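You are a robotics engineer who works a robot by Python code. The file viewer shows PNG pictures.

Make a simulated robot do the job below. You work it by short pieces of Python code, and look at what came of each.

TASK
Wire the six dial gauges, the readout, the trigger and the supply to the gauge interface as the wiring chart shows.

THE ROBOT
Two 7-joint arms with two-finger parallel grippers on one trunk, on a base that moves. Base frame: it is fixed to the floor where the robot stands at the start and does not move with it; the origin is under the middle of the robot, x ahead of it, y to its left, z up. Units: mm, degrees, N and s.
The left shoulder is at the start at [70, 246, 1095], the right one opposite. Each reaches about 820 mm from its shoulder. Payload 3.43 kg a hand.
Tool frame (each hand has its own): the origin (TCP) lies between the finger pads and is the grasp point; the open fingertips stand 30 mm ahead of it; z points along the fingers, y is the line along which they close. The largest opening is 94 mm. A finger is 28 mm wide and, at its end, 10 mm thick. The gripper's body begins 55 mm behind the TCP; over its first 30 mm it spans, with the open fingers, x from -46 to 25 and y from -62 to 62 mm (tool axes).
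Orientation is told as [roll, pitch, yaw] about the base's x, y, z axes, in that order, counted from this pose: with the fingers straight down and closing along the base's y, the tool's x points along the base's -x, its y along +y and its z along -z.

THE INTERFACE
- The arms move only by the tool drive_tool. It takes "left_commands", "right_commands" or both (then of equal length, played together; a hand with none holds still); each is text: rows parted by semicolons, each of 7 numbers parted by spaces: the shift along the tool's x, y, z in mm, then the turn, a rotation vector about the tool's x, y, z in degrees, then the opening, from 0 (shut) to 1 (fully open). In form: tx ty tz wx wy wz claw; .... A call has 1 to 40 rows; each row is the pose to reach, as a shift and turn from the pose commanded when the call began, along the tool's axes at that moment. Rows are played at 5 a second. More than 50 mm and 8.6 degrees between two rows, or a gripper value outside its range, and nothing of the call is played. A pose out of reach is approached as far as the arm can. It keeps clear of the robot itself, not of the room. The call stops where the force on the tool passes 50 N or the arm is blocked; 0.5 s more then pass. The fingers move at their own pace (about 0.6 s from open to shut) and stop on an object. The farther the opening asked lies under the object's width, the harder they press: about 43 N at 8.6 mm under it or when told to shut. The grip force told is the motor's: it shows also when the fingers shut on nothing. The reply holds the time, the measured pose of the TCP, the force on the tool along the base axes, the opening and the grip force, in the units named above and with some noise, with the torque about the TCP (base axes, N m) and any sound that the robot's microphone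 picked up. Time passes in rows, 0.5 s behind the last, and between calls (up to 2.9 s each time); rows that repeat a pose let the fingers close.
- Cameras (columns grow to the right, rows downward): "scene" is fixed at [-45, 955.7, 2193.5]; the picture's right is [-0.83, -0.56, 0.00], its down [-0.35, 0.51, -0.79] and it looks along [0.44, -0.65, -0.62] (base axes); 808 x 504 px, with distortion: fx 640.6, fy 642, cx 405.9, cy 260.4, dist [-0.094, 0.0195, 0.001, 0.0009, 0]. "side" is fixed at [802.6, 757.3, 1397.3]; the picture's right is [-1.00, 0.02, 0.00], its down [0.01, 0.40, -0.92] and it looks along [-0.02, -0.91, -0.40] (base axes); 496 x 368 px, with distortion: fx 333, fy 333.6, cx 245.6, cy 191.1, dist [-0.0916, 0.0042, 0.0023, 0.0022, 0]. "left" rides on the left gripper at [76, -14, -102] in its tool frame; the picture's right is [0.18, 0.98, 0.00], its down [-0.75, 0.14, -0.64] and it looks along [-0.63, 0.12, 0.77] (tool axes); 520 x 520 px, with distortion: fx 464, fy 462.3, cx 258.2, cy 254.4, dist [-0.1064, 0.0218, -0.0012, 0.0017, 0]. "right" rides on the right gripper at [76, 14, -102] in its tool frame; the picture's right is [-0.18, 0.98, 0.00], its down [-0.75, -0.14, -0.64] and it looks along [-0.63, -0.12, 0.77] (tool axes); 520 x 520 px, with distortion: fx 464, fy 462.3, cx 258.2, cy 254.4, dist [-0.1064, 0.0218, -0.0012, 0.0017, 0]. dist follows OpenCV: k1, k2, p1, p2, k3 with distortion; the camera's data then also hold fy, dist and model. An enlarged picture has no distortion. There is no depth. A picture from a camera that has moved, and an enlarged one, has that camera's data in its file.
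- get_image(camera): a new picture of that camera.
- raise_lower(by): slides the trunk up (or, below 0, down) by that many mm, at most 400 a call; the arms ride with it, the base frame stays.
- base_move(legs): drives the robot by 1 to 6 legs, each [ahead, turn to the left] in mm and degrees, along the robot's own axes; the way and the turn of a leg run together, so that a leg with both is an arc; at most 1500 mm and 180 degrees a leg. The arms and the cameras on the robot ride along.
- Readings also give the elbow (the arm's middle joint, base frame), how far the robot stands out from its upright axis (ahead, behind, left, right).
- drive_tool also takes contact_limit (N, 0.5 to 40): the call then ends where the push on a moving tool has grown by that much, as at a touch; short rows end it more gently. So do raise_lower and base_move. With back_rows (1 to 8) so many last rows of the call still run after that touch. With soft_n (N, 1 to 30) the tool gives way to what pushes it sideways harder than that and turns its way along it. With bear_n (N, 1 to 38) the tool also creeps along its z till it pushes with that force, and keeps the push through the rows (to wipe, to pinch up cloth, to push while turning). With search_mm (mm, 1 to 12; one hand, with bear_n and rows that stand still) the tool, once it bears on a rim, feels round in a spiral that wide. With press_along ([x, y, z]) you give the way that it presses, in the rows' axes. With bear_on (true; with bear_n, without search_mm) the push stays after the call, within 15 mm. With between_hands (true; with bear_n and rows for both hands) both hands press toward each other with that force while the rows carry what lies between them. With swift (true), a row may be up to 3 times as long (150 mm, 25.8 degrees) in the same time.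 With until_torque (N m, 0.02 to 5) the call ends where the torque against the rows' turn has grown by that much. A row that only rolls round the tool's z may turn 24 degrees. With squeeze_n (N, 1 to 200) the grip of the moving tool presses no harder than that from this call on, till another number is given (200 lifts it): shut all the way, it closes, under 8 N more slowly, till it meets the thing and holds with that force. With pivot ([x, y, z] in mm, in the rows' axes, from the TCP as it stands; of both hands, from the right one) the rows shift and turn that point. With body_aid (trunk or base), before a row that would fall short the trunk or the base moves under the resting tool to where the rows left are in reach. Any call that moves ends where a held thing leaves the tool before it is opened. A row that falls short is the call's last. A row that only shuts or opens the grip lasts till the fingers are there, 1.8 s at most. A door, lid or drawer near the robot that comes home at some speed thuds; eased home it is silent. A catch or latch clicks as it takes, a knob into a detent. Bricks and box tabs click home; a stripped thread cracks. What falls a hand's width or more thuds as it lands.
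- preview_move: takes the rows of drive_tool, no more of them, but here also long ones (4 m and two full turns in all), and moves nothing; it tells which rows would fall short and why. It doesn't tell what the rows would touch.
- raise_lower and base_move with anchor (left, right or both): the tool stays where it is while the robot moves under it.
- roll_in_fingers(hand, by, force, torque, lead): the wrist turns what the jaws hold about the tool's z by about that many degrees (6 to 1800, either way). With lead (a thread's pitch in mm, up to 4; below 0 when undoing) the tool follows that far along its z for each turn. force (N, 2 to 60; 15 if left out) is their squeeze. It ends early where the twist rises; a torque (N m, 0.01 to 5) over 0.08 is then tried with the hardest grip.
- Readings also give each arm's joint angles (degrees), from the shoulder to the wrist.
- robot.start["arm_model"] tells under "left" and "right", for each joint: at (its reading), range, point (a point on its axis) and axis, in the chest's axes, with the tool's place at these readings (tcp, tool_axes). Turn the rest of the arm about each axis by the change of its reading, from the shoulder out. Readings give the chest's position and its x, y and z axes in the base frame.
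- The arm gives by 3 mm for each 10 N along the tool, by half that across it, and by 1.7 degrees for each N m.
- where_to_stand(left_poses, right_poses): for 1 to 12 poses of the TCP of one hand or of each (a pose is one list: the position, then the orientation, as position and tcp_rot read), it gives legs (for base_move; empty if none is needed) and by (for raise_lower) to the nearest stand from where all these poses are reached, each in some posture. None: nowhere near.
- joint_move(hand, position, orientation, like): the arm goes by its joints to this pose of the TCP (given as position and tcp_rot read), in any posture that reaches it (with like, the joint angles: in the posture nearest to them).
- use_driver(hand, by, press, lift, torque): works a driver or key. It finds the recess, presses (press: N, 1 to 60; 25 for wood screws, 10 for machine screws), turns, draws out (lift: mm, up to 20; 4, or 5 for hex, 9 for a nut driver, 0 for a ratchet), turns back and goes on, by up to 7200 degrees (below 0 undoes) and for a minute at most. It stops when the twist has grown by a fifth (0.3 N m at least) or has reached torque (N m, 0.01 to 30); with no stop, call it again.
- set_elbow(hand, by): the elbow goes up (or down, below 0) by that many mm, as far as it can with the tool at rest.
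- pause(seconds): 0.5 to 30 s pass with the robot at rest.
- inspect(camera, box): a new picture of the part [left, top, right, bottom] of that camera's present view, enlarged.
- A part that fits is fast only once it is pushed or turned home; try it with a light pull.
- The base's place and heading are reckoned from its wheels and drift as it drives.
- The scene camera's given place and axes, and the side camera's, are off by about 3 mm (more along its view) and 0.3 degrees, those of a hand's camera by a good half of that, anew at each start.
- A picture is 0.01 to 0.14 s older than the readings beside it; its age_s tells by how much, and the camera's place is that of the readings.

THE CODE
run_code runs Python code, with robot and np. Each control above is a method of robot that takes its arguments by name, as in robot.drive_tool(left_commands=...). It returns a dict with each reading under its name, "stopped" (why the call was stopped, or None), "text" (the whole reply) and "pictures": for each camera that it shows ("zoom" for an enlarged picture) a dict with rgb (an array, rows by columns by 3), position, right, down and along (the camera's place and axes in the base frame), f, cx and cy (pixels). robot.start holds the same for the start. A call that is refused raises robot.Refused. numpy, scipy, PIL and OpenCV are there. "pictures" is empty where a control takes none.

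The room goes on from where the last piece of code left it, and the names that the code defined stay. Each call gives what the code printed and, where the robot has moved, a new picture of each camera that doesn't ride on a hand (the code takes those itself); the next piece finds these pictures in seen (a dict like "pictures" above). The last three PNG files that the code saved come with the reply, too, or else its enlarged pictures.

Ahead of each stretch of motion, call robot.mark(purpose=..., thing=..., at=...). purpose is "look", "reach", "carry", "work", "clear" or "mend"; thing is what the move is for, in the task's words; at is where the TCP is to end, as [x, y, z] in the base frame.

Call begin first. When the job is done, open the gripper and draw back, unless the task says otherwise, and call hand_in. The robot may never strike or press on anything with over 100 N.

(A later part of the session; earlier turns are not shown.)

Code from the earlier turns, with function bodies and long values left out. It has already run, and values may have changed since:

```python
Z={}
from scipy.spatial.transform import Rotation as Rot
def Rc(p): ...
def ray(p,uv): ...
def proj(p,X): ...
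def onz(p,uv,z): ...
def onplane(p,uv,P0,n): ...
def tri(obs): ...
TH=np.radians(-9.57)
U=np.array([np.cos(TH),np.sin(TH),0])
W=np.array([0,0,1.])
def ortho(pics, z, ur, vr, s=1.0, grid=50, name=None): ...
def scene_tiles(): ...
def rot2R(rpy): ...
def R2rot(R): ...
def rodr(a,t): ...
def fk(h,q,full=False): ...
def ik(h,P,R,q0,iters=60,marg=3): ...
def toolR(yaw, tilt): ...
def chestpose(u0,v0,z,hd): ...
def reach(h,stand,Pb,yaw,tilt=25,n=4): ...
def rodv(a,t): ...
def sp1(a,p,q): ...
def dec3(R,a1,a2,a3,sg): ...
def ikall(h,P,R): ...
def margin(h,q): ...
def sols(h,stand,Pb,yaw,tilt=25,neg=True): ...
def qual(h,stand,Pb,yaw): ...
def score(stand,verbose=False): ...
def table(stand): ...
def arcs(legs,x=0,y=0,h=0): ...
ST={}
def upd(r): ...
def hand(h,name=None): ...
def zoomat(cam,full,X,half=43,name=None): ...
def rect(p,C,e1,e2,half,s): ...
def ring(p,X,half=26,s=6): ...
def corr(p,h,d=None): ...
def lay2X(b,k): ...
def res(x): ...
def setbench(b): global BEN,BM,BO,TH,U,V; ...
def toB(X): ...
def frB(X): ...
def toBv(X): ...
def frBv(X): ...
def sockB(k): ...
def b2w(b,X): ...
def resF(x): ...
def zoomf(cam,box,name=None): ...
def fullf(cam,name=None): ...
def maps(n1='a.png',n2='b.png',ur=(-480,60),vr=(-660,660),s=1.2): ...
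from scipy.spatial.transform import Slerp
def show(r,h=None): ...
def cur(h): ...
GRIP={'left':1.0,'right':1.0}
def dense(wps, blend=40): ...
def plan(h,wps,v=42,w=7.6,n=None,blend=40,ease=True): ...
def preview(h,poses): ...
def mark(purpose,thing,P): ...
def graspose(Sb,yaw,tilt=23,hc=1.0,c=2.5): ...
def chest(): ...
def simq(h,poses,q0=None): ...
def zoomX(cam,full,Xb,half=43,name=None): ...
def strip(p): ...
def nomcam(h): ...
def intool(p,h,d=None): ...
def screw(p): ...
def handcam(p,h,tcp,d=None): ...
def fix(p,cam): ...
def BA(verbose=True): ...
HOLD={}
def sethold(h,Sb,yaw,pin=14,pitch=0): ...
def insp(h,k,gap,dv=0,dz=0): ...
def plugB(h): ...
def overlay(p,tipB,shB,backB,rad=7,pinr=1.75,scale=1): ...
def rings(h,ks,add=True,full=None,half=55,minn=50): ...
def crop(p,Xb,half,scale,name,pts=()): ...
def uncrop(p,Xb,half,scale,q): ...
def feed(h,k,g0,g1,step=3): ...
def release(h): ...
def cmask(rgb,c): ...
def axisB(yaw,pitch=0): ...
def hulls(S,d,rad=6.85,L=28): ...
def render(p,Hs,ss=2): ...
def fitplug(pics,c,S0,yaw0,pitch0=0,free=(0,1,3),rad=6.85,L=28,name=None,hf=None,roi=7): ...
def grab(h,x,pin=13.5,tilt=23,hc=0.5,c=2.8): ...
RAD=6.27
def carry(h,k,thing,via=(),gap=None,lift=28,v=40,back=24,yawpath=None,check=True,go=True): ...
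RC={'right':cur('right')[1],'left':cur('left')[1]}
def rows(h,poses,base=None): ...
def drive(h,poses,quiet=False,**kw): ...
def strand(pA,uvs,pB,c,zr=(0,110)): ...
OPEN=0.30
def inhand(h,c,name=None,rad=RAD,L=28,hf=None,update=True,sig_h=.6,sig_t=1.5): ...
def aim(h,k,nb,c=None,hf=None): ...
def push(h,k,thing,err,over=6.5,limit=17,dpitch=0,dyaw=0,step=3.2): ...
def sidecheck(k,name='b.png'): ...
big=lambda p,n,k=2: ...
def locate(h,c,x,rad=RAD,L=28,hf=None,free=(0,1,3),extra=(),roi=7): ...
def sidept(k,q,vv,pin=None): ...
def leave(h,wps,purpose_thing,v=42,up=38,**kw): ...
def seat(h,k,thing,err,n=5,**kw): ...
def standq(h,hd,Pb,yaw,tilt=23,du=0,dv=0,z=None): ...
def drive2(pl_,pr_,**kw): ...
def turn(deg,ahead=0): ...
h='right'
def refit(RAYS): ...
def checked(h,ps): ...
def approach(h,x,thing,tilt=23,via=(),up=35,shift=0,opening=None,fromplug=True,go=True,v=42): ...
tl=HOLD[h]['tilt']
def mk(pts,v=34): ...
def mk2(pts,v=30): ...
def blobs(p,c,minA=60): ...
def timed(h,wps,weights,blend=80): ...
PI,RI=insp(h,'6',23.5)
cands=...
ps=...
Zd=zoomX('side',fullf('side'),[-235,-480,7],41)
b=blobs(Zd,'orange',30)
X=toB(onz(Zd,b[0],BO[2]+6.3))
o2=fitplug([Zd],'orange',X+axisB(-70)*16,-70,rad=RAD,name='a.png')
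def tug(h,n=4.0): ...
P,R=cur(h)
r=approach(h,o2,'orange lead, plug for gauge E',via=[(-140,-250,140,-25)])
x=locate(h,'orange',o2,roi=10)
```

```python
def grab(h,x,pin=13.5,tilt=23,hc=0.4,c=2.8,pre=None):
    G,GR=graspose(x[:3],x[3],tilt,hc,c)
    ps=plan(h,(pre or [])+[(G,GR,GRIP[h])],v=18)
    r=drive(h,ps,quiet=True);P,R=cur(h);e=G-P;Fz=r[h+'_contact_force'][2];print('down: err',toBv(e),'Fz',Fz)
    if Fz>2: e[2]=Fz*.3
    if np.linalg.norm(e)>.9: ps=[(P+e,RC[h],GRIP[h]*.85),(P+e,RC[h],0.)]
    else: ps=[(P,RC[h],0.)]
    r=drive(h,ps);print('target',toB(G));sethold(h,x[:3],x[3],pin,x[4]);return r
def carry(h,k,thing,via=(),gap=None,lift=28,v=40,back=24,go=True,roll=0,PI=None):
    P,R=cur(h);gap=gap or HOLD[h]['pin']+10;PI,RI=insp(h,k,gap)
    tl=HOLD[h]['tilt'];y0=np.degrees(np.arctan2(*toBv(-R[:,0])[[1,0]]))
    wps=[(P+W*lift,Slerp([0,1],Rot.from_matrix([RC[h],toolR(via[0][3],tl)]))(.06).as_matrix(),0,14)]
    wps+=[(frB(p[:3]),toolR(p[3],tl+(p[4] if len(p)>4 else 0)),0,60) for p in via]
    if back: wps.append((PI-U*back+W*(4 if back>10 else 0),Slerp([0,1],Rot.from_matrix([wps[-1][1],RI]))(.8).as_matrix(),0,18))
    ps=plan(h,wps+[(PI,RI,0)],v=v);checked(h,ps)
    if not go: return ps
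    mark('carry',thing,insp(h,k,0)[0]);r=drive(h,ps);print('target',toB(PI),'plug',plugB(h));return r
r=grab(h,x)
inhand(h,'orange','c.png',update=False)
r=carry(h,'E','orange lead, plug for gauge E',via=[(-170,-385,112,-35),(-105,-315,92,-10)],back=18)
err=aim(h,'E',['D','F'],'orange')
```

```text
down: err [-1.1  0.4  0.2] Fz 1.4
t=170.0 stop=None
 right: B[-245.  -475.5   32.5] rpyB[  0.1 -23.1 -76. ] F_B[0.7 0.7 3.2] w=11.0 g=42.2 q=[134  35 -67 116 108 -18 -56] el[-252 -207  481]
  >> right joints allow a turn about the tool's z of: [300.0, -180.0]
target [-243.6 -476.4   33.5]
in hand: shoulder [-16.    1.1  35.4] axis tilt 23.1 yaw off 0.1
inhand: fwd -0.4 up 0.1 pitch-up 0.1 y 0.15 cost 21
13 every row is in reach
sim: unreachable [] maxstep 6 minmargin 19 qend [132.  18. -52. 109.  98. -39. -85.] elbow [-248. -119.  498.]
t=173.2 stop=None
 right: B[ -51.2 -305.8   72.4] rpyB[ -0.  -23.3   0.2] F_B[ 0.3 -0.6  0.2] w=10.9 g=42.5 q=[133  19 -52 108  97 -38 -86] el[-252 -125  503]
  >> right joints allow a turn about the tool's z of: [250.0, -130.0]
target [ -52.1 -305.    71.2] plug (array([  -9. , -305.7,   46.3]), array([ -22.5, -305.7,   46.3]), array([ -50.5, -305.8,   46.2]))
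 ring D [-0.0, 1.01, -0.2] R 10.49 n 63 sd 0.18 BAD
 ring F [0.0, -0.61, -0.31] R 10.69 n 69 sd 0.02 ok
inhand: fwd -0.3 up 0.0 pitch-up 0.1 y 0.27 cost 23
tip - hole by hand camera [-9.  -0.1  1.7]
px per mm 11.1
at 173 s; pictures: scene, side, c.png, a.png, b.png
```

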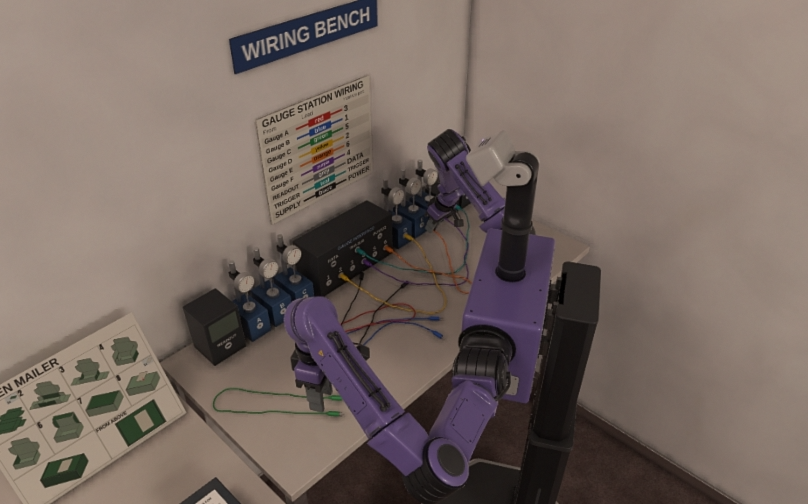

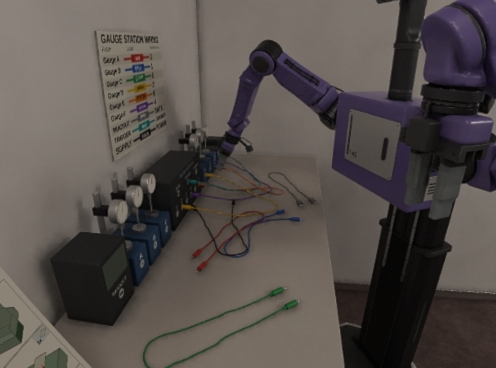

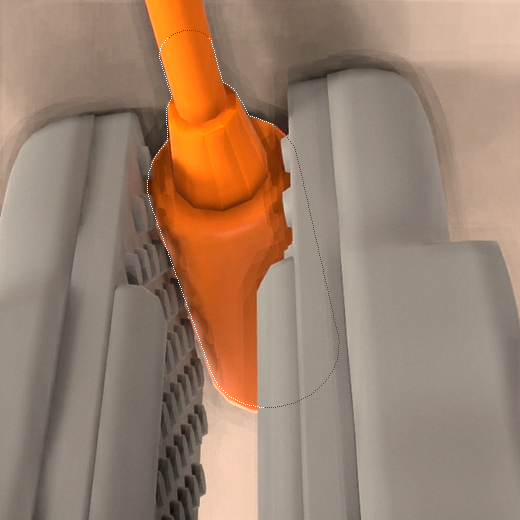

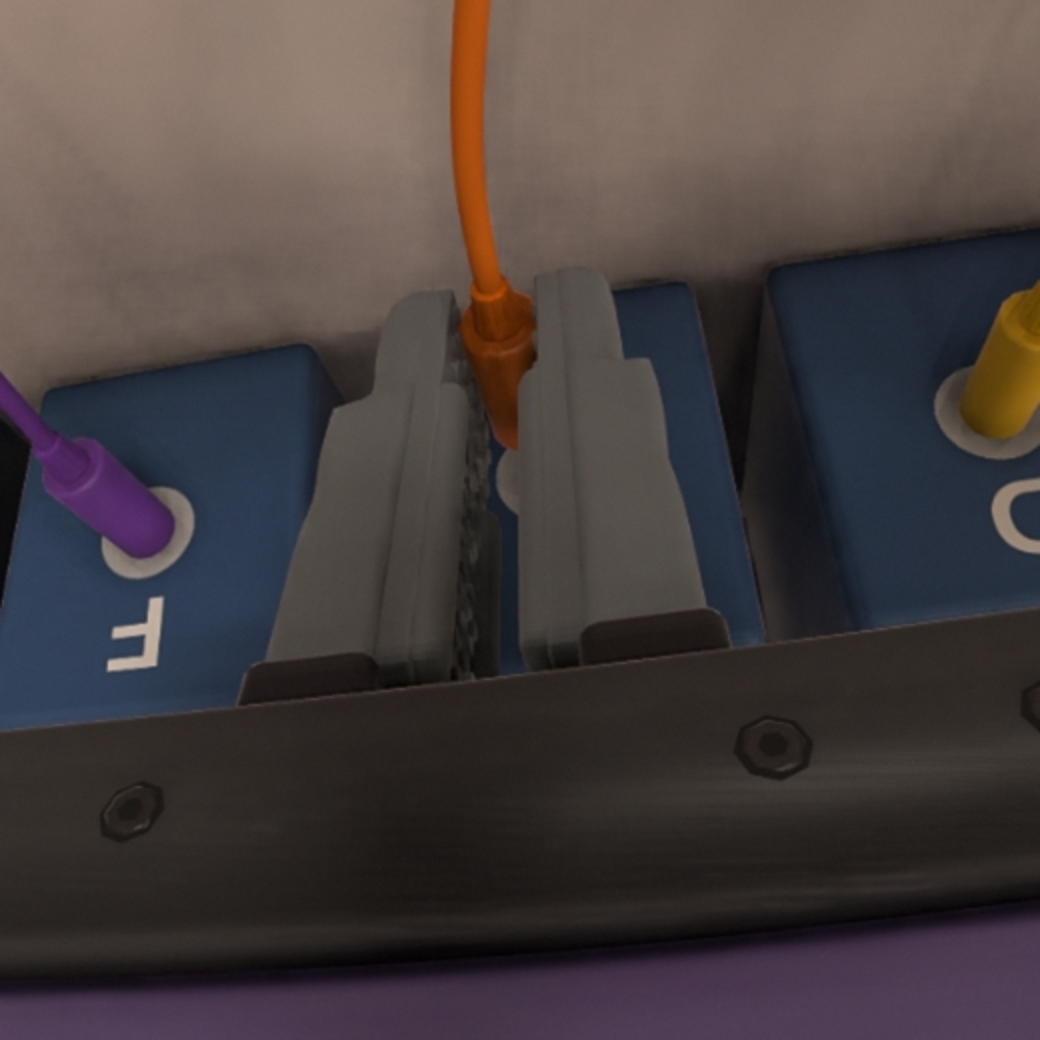

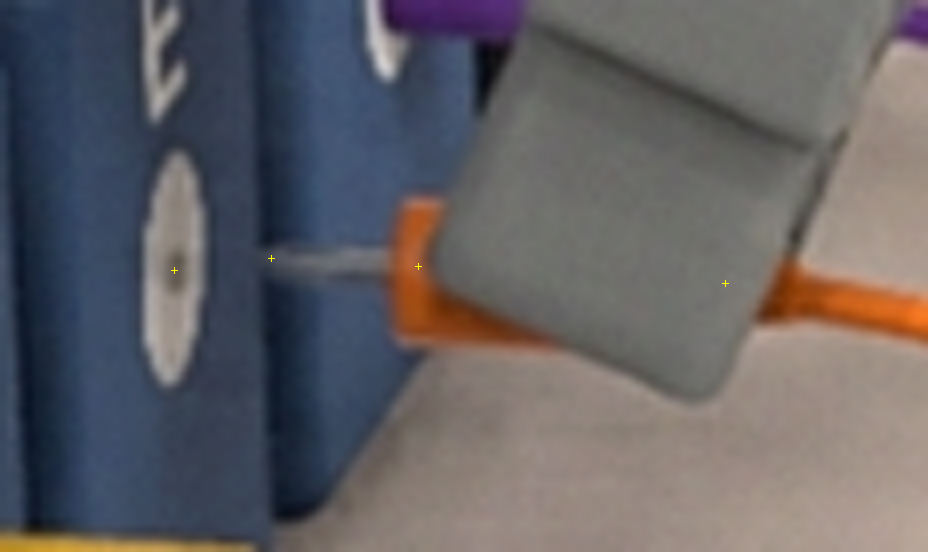

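```python
r=seat(h,'E','orange lead into gauge E',[-8.0,-0.5,1.2])
T,T2=maps('a.png','c.png')
```

```text
t=175.7 stop=None
 right: B[ -31.  -305.3   70.1] rpyB[ -0.  -22.7  -0.1] F_B[-12.7   0.5   1.9] w=10.9 g=43.1 q=[130  19 -51 103  93 -38 -78] el[-243 -119  486]
  >> right joints allow a turn about the tool's z of: [250.0, -130.0]
  >> heard: snap
moved [20.2  0.5 -2.3] wanted [21.5  0.5 -1.2] plug [  -2.6 -305.4   43.7]
t=176.6 stop=None
 right: B[ -31.5 -305.1   69.6] rpyB[ -0.2 -23.5   0.1] F_B[ 2.1 -1.8  3.4] w=10.9 g=43.0 q=[131  19 -50 104  95 -37 -82] el[-241 -123  494]
  >> right joints allow a turn about the tool's z of: [250.0, -130.0]
pull moved [-0.5  0.2 -0.5]
at 177 s; pictures: scene, side, b.png, a.png, c.png
```

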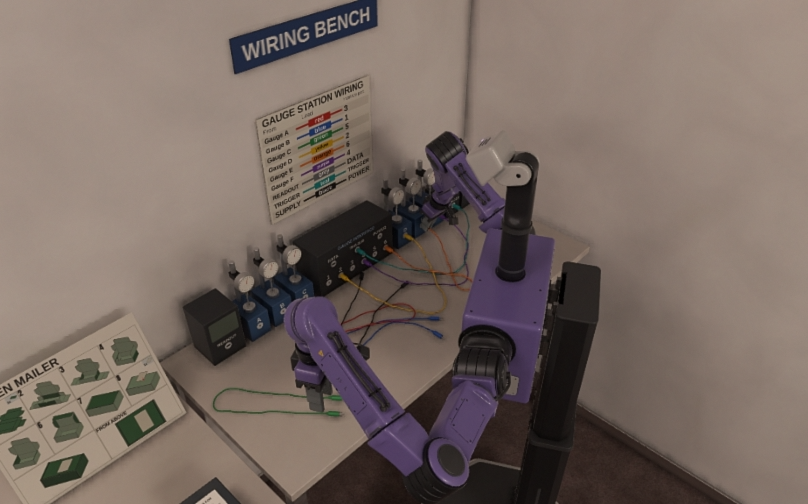

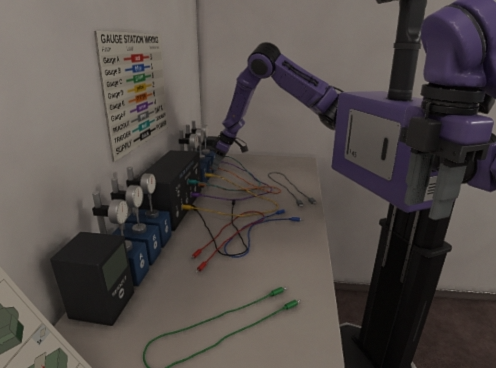

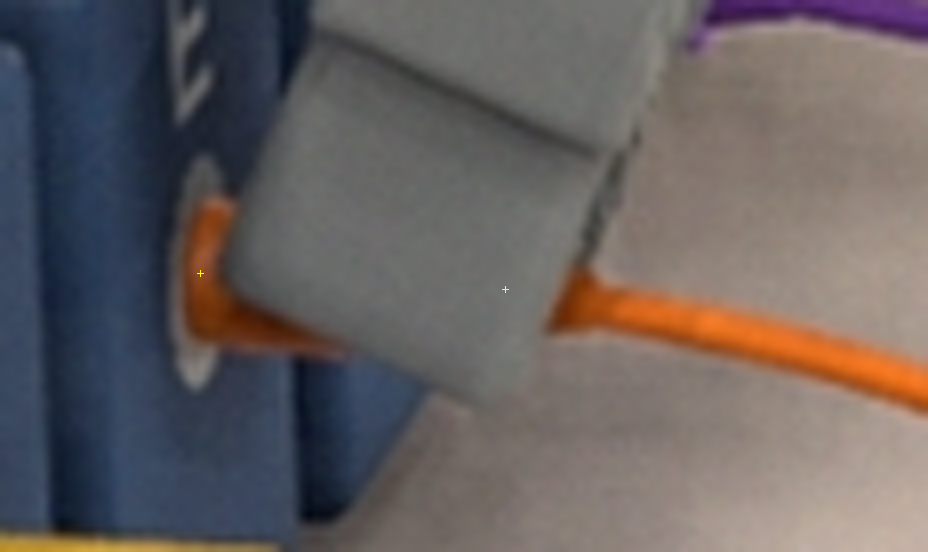

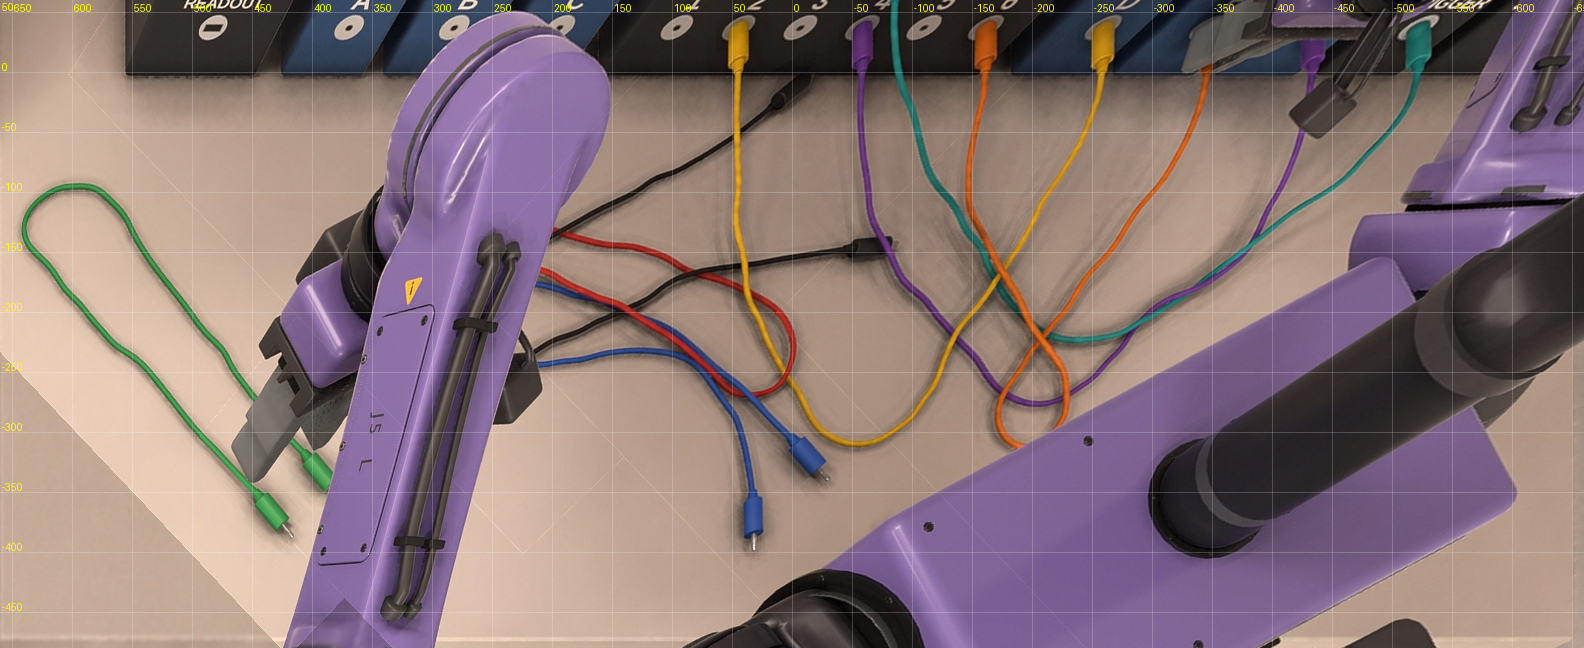

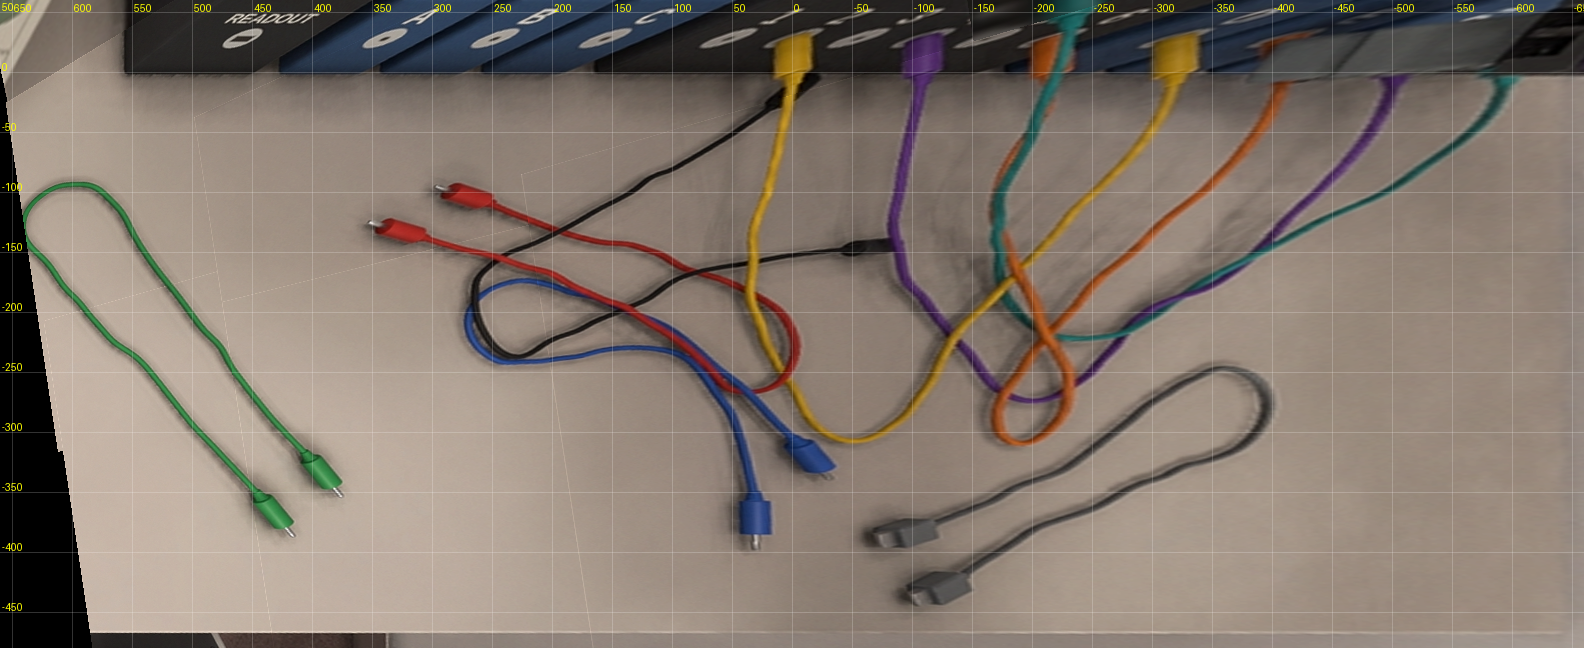

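```python
SD=fullf('side');SC=fullf('scene')
Zd=zoomX('side',SD,[-115,305,7],45)
r2=fitplug([Zd],'red',[-128,343,6.3],78,rad=RAD,name='a.png');r1=fitplug([Zd],'red',[-99,285,6.3],74,rad=RAD)
G,GR=graspose(r2[:3],r2[3])
pl_=plan('left',[(G+W*35,GR,OPEN)]);print(preview('left',pl_));q=simq('left',pl_)
HOLD['left']=dict(s=np.array([-14.3,0,35.3]),tilt=23,pin=13.5)
PI,RI=insp('left','A',0)
full=plan('left',[(G+W*35,GR,OPEN,1),(G,GR,0,1),(G+W*30,GR,0),(PI-U*45,RI,0),(PI,RI,0)],v=48,w=8.4);print(len(full),preview('left',full[:40]));simq('left',full)
Z['k']=zoomX('scene',SC,[-90,20,7],67,'b.png');Z['kd']=zoomX('side',SD,[-110,20,7],55);big(Z['kd'],'c.png')
```

```text
fit red shoulder [-128.48, 340.64, 6.3] yaw 73.9 pitch 0.0 cost 13.8
fit red shoulder [-99.12, 285.39, 6.3] yaw 72.4 pitch 0.0 cost 13.2
every row is in reach
sim: unreachable [] maxstep 17 minmargin 6 qend [104. -13.  49.  58. -51. -82. 135.] elbow [-438.  366.  380.]
25 left hand would fall short: row 25 (row 25: the arm is stretched; short by 4.0 mm and 0.0 degrees; the last pose is in reach with the trunk moved by -50.0 mm; with body_aid the robot looks for a place from which the rows are in reach)
sim: unreachable [24] maxstep 21 minmargin 7 qend [ 86.  -4.  76.  33. -66. -66.  27.] elbow [-446.  407.  305.]
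at 177 s; pictures: scene, side, a.png, b.png, c.png
```

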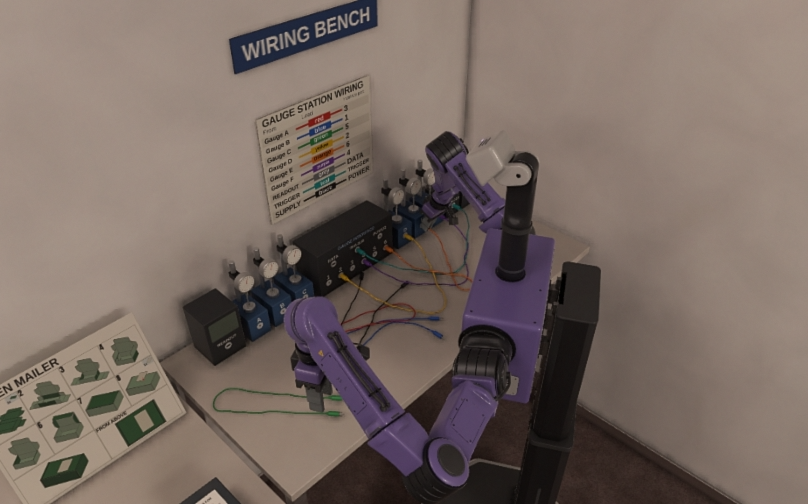

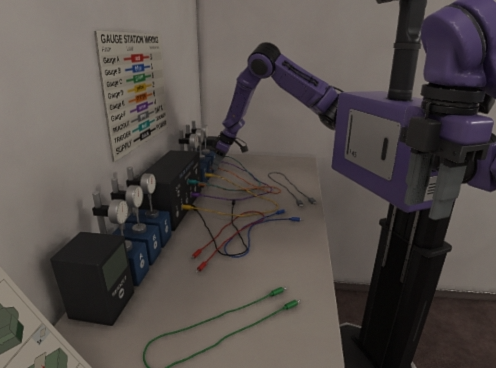

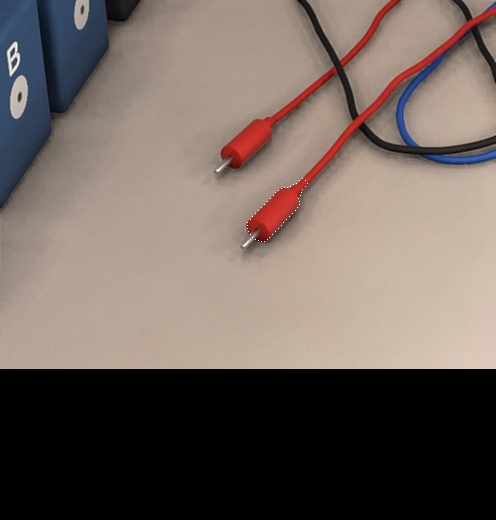

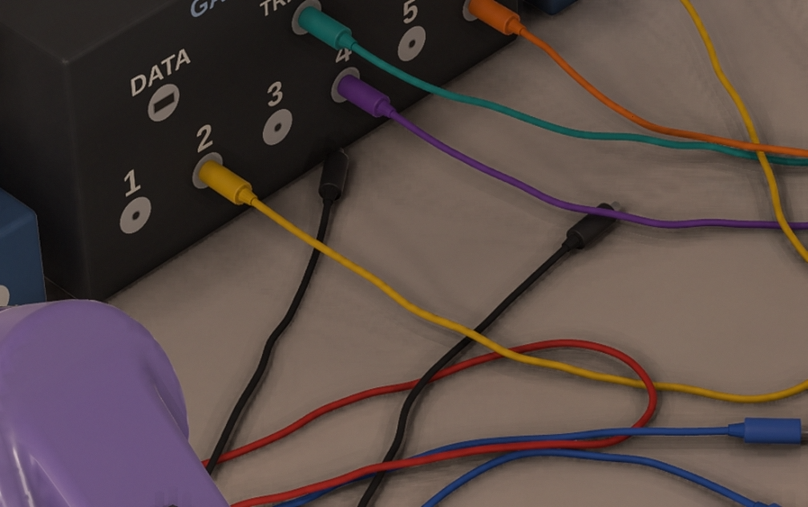

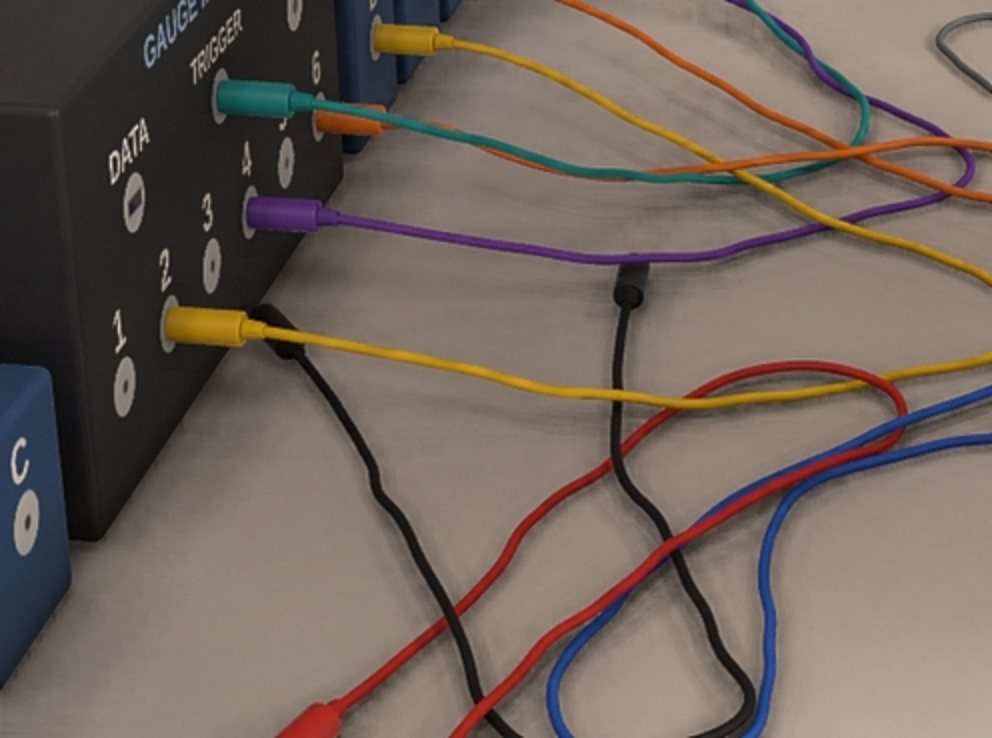

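```python
def sq(h,hd,Pb,yaw,tilt=23,ahead=0,z=None):
    c,_=chest();Rz=Rot.from_euler('z',np.degrees(TH)+hd,degrees=True).as_matrix();c=c+Rz[:,0]*ahead
    if z: c[2]=z
    q,E,b=ikall(h,Rz.T@(frB(Pb)-c),Rz.T@toolR(yaw,tilt))
    if not len(q): return -99
    Eb=toB(E@Rz.T+c);m=np.minimum(margin(h,q),q[:,3]-20)-100*(Eb[:,2]<140)-100*(q[:,5]>0);return int(m.max())
tasks={'R2':([-136,315,34],74),'A':([-22,390,72],0),'R1':([-107,260,34],72),'3':([-22,25,72],0),'B1':([-310,-5,34],-135),'B2':([-355,33,34],180),'B':([-22,305,72],0),'1':([-22,125,72],0),
'g1':([-323,402,34],-140),'g2':([-356,442,34],-140),'C':([-22,220,72],0),'5':([-22,-75,72],0),'gr1':([-380,-105,34],100),'gr2':([-425,-135,34],110),'RO':([-22,500,72],0),'DATA':([-22,100,132],0),
'K1':([-92,140,34],-65),'K2':([-147,-52,34],-86),'POW':([-22,-100,132],0),'SUP':([-22,-560,72],0)}
for hd,ah in ((8,0),(3,0),(-3,0),(-10,0),(3,30),(-3,30),(-10,30),(-18,0)):
    print(hd,ah)
    for hh in('left','right'): print('   ',hh[0],' '.join(f'{k}:{v}' for k,(P_,y) in tasks.items() for v in [sq(hh,hd,P_,y,ahead=ah)] if v>0))
```

```text
8 0
    l R2:26 A:49 R1:25 3:4 B1:31 B2:29 B:51 1:26 g1:33 g2:30 C:41 RO:39 DATA:23 K1:43 K2:15
    r R2:12 R1:22 3:52 B1:30 B2:24 1:33 C:9 5:53 DATA:39 K1:11 K2:18 POW:50 SUP:15
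3 0
    l R2:28 A:57 R1:25 3:16 B1:37 B2:35 B:59 1:36 g1:29 g2:26 C:51 RO:47 DATA:33 K1:52 K2:24
    r R2:1 R1:12 3:43 B1:35 B2:29 1:24 5:59 DATA:30 K1:5 K2:16 POW:56 SUP:1
-3 0
    l R2:28 A:59 R1:26 3:29 B1:40 B2:38 B:56 1:47 g1:24 g2:22 C:59 RO:55 DATA:44 K1:54 K2:34
    r 3:32 B1:41 B2:35 1:11 5:48 gr1:3 DATA:18 K2:12 POW:53
-10 0
    l R2:28 A:51 R1:28 3:42 B1:33 B2:31 B:48 1:57 g1:20 g2:19 C:50 5:20 gr1:9 gr2:2 RO:61 DATA:56 K1:46 K2:45 POW:14
    r 3:18 B1:34 B2:38 5:35 gr1:9 gr2:3 DATA:1 K2:8 POW:40
3 30
    l R2:25 A:57 R1:22 3:22 B1:38 B2:36 B:55 1:40 g1:23 g2:21 C:55 RO:57 DATA:37 K1:53 K2:27
    r R2:7 R1:17 3:47 B1:29 B2:24 1:28 C:4 5:51 DATA:34 K1:7 K2:20 POW:48 SUP:23
-3 30
    l R2:26 A:50 R1:24 3:33 B1:34 B2:32 B:48 1:51 g1:19 g2:17 C:50 5:10 RO:59 DATA:47 K1:46 K2:37 POW:4
    r R1:5 3:36 B1:36 B2:29 1:17 5:52 DATA:23 K2:17 POW:55 SUP:12
-10 30
    l R2:27 A:44 R1:25 3:46 B1:27 B2:25 B:41 1:48 g1:15 g2:15 C:42 5:25 gr1:9 gr2:2 RO:54 DATA:49 K1:38 K2:48 POW:21
    r 3:23 B1:34 B2:36 5:39 gr1:4 DATA:9 K2:11 POW:44
-18 0
    l R2:29 A:44 R1:29 3:56 B1:25 B2:23 B:40 1:47 g1:16 g2:16 C:41 5:36 gr1:19 gr2:12 RO:54 DATA:47 K1:37 K2:48 POW:32
    r B1:23 B2:28 5:18 gr1:16 gr2:10 K2:6 POW:24
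at 177 s; pictures: none, as the robot has not moved
```

```python
h='right'
ps=leave(h,[(frB([-110,-150,210]),toolR(-5,20),OPEN)],None);checked(h,ps)
mark('clear','orange lead at gauge E',ps[-1][0])
r=drive(h,ps)
mark('reach','red lead, plug for gauge A',graspose(r2[:3],r2[3])[0])
r=turn(-18,18)
L2=fullf('left','a.png');R2=fullf('right','b.png')
sidecheck('E','c.png')
```

```text
10 every row is in reach
sim: unreachable [] maxstep 10 minmargin 2 qend [154. -21. -46. 130.  72. -44. -36.] elbow [-402.   18.  574.]
t=179.8 stop=None
 right: B[-109.5 -151.   210.5] rpyB[ -0.3 -20.2  -4.7] F_B[-0.3  1.1 -0.6] w=27.7 g=0.0 q=[158 -17 -42 130  63 -38 -33] el[-406   -8  589]
  >> right joints allow a turn about the tool's z of: [20.0, -160.0]
t=181.8 stop=None
 left: B[-359.   524.3  362.6] rpyB[ 0.1 -0.2  9.5] F_B[ 0.2  0.6 -0.3] w=33.7 g=0.1 q=[ 170   83   44  113    6 -164  106] el[-640  609  385]
 right: B[-189.2 -310.4  210.5] rpyB[ -0.3 -20.1 -23.7] F_B[0.6 0.1 0.7] w=27.7 g=0.1 q=[158 -17 -42 130  63 -38 -33] el[-427  -78  590]
[343.0, -123.8, -0.3] [-648.4   67.4  332.8]
at 182 s; pictures: scene, side, a.png, b.png, c.png
```

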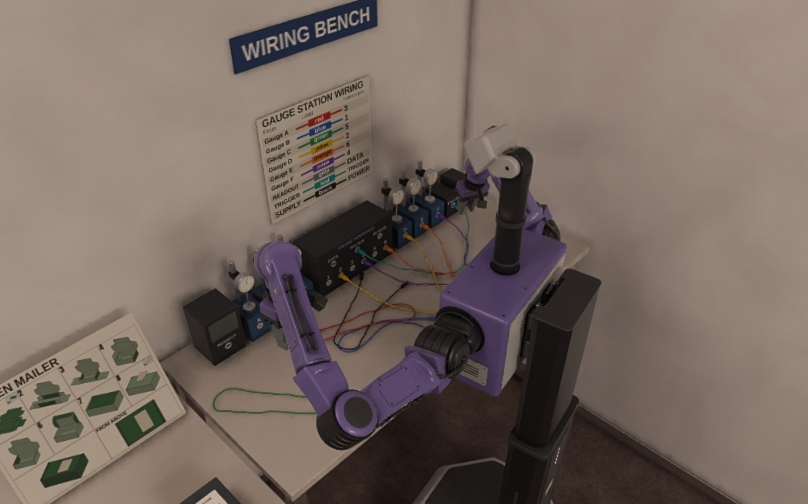

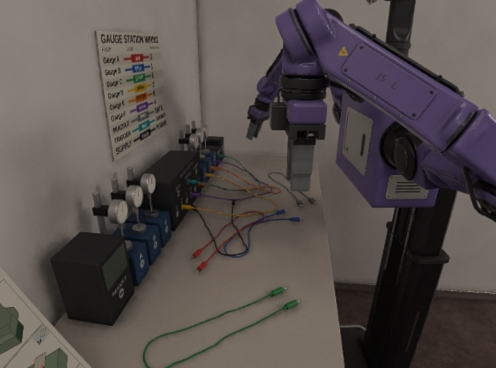

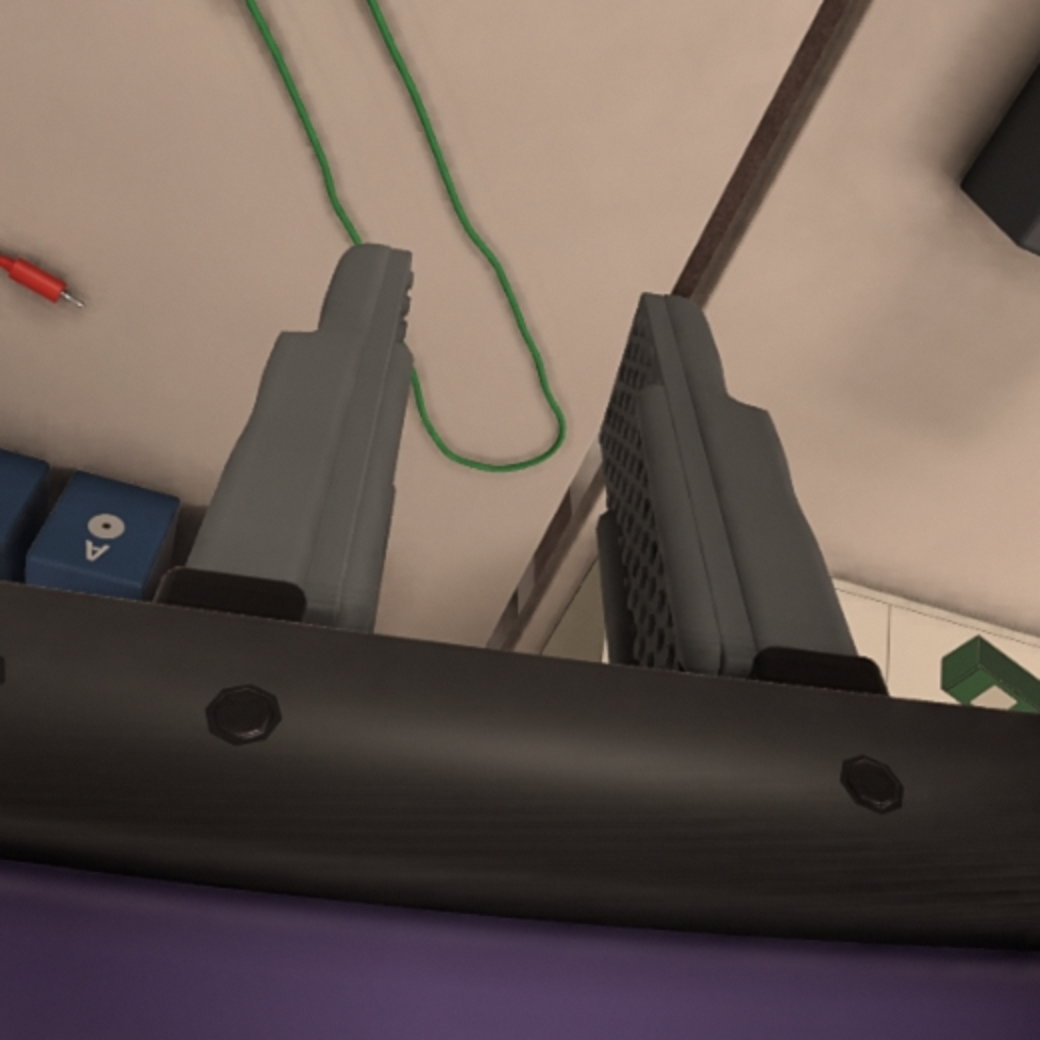

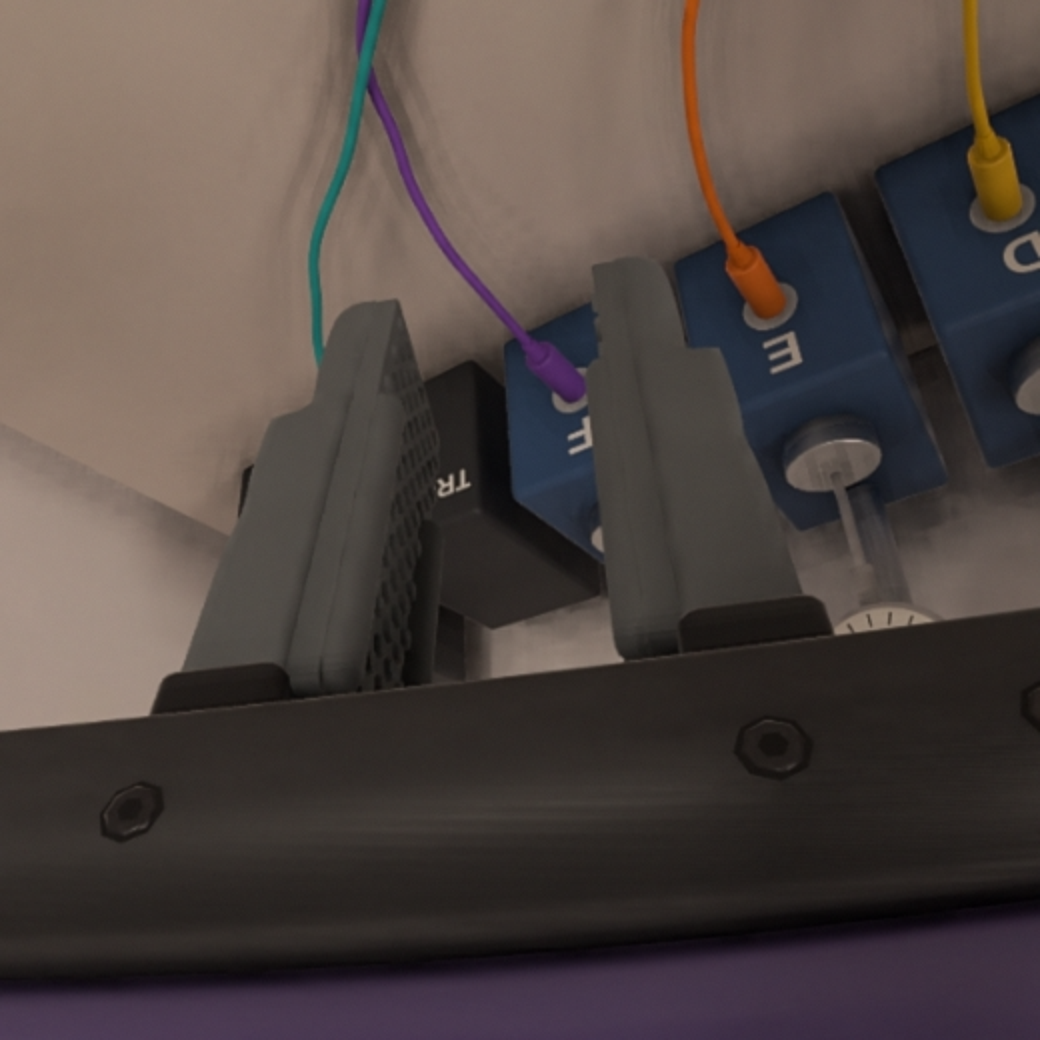

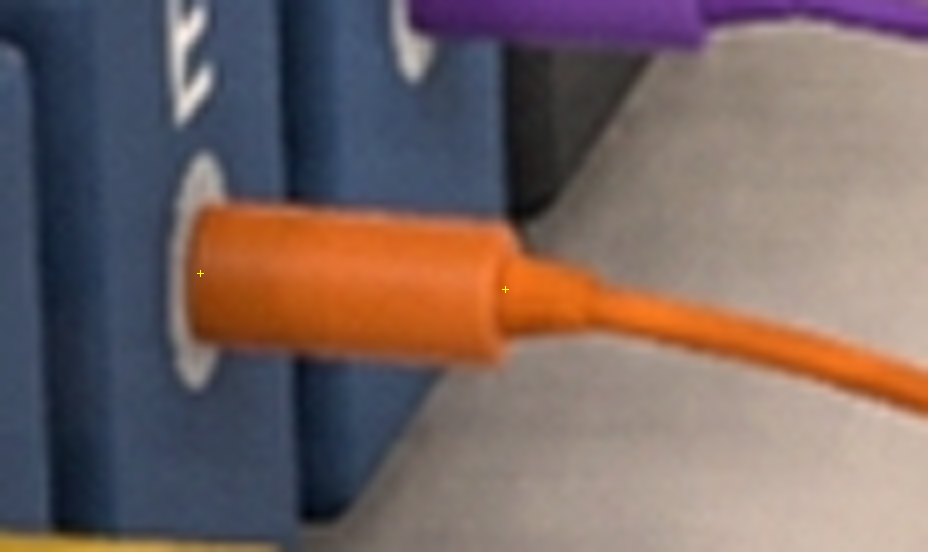

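```python
def ringrays(items):
    out=[]
    for hh,F,k in items:
        X=frB(sockB(k));p=zoomX(hh,F,sockB(k),50);Xc,R_,n,sd,im=ring(p,X);print(k,toB(Xc)-sockB(k),round(R_,2),n,round(sd,2))
        if abs(R_-10.55)<.35 and sd<.2: out.append((p['position'],Xc,sockB(k),.5))
    return out
RAYS=ringrays([('left',L2,'A'),('right',R2,'E'),('right',R2,'D')])
refit(RAYS)
h='left';GRIP[h]=0.36
r=approach(h,r2,'red lead, plug for gauge A',fromplug=False)
x=locate(h,'red',r2)
```

```text
A [ 0.  -0.6  0.9] 10.6 90 0.02
E [-0.  -2.4 -4.3] 10.75 70 0.05
D [ 0.  -1.2 -3.8] 10.7 67 0.03
bench [972.99, -302.86, 905.36, -9.91] -> [970.56, -303.81, 905.2, -10.42] res 0.7
12 every row is in reach
sim: unreachable [] maxstep 15 minmargin 8 qend [110.  20.  49.  91. -64. -85. 156.] elbow [-370.  441.  412.]
t=184.8 stop=None
 left: B[-138.8  314.9   68. ] rpyB[ -0.1 -22.9  74. ] F_B[0.5 0.5 0.2] w=28.0 g=0.0 q=[109  21  52  92 -65 -88 157] el[-367  447  405]
  >> left joints allow a turn about the tool's z of: [340.0, -50.0]
target [-136.   314.6   69.1]
fit red shoulder [-130.37, 340.18, 6.3] yaw 74.5 pitch 0.0 cost 5.6
at 185 s; pictures: scene, side, a.png, b.png
```

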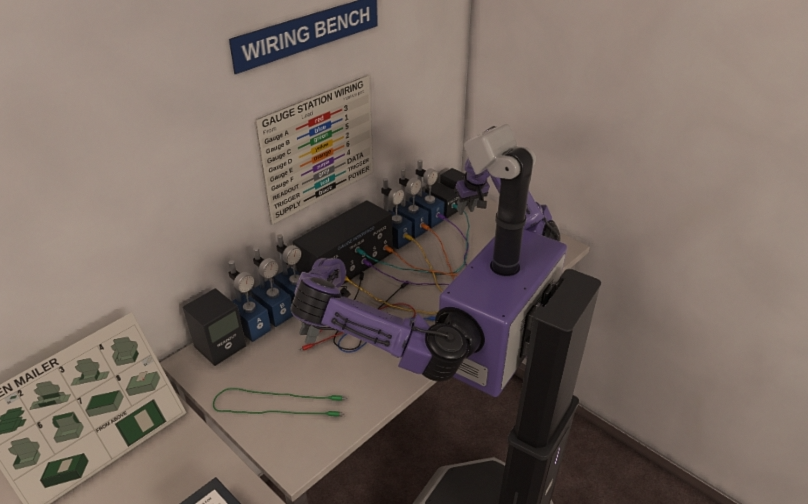

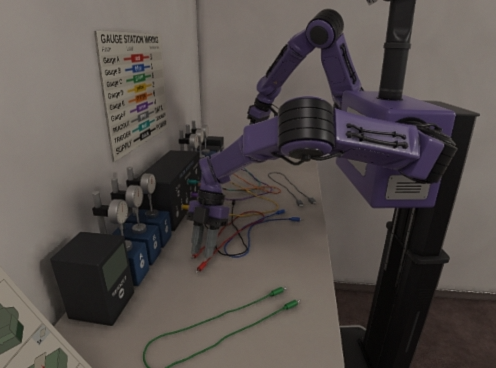

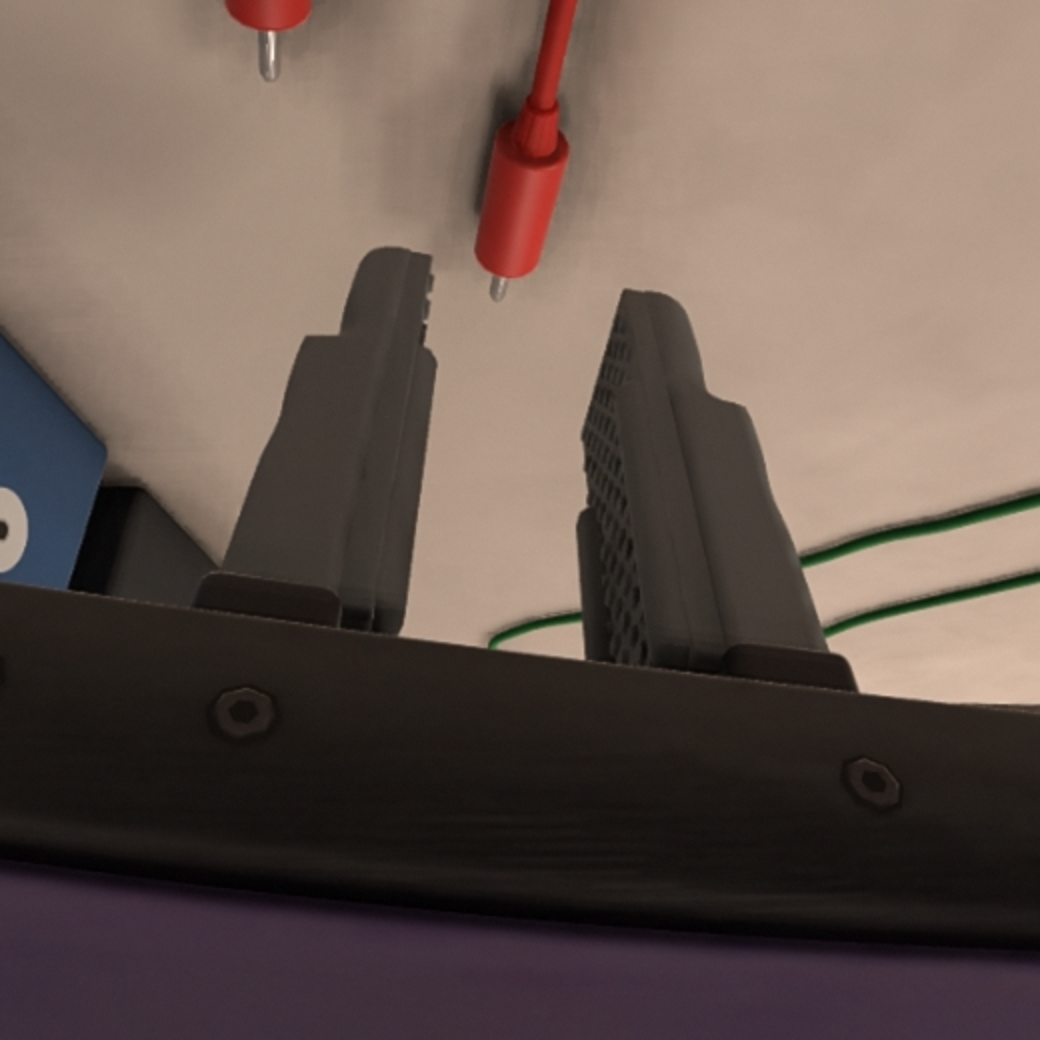

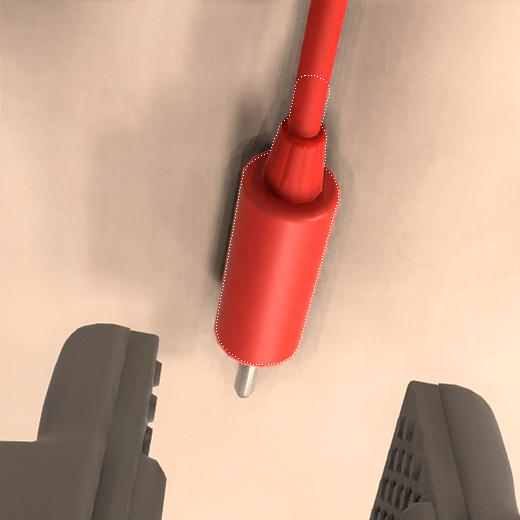

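```python
r=grab(h,x)
inhand(h,'red','c.png',update=False)
r=carry(h,'A','red lead, plug for gauge A',via=[(-115,375,72,35)],back=20)
err=aim(h,'A',['B','READOUT'],'red')
```

```text
down: err [-0.6  1.1 -0. ] Fz 1.0
t=186.7 stop=None
 left: B[-137.3  312.9   34.1] rpyB[  0.1 -23.   74.4] F_B[-0.1 -0.7  1.1] w=11.5 g=42.9 q=[105  19  50  89 -68 -85 158] el[-361  441  385]
  >> left joints allow a turn about the tool's z of: [330.0, -40.0]
target [-137.7  313.8   33.5]
in hand: shoulder [-15.    0.6  36.6] axis tilt 23.0 yaw off 0.0
inhand: fwd -0.3 up 0.5 pitch-up 0.2 y -0.20 cost 37
12 every row is in reach
sim: unreachable [] maxstep 12 minmargin 15 qend [106.  36.  53.  83. -74. -53.  51.] elbow [-409.  511.  382.]
t=189.7 stop=None
 left: B[-50.7 390.9  72.8] rpyB[  0.  -23.    0.2] F_B[-0.4  0.   1. ] w=11.5 g=43.2 q=[ 99  40  64  83 -78 -60  53] el[-416  523  356]
  >> left joints allow a turn about the tool's z of: [220.0, -120.0]
target [-51.6 390.   72.8] plug (array([ -9.1, 391.1,  45. ]), array([-22.6, 391. ,  45. ]), array([-50.6, 390.9,  45. ]))
 ring B [-0.0, -0.51, -1.07] R 9.98 n 90 sd 0.92 BAD
 ring READOUT [0.0, 1.03, -1.46] R 10.76 n 90 sd 0.05 BAD
inhand: fwd -0.1 up 0.4 pitch-up 0.1 y -0.17 cost 53
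tip - hole by hand camera [-9.1  1.1 -0. ]
px per mm 11.3
at 190 s; pictures: scene, side, c.png, a.png, b.png
```

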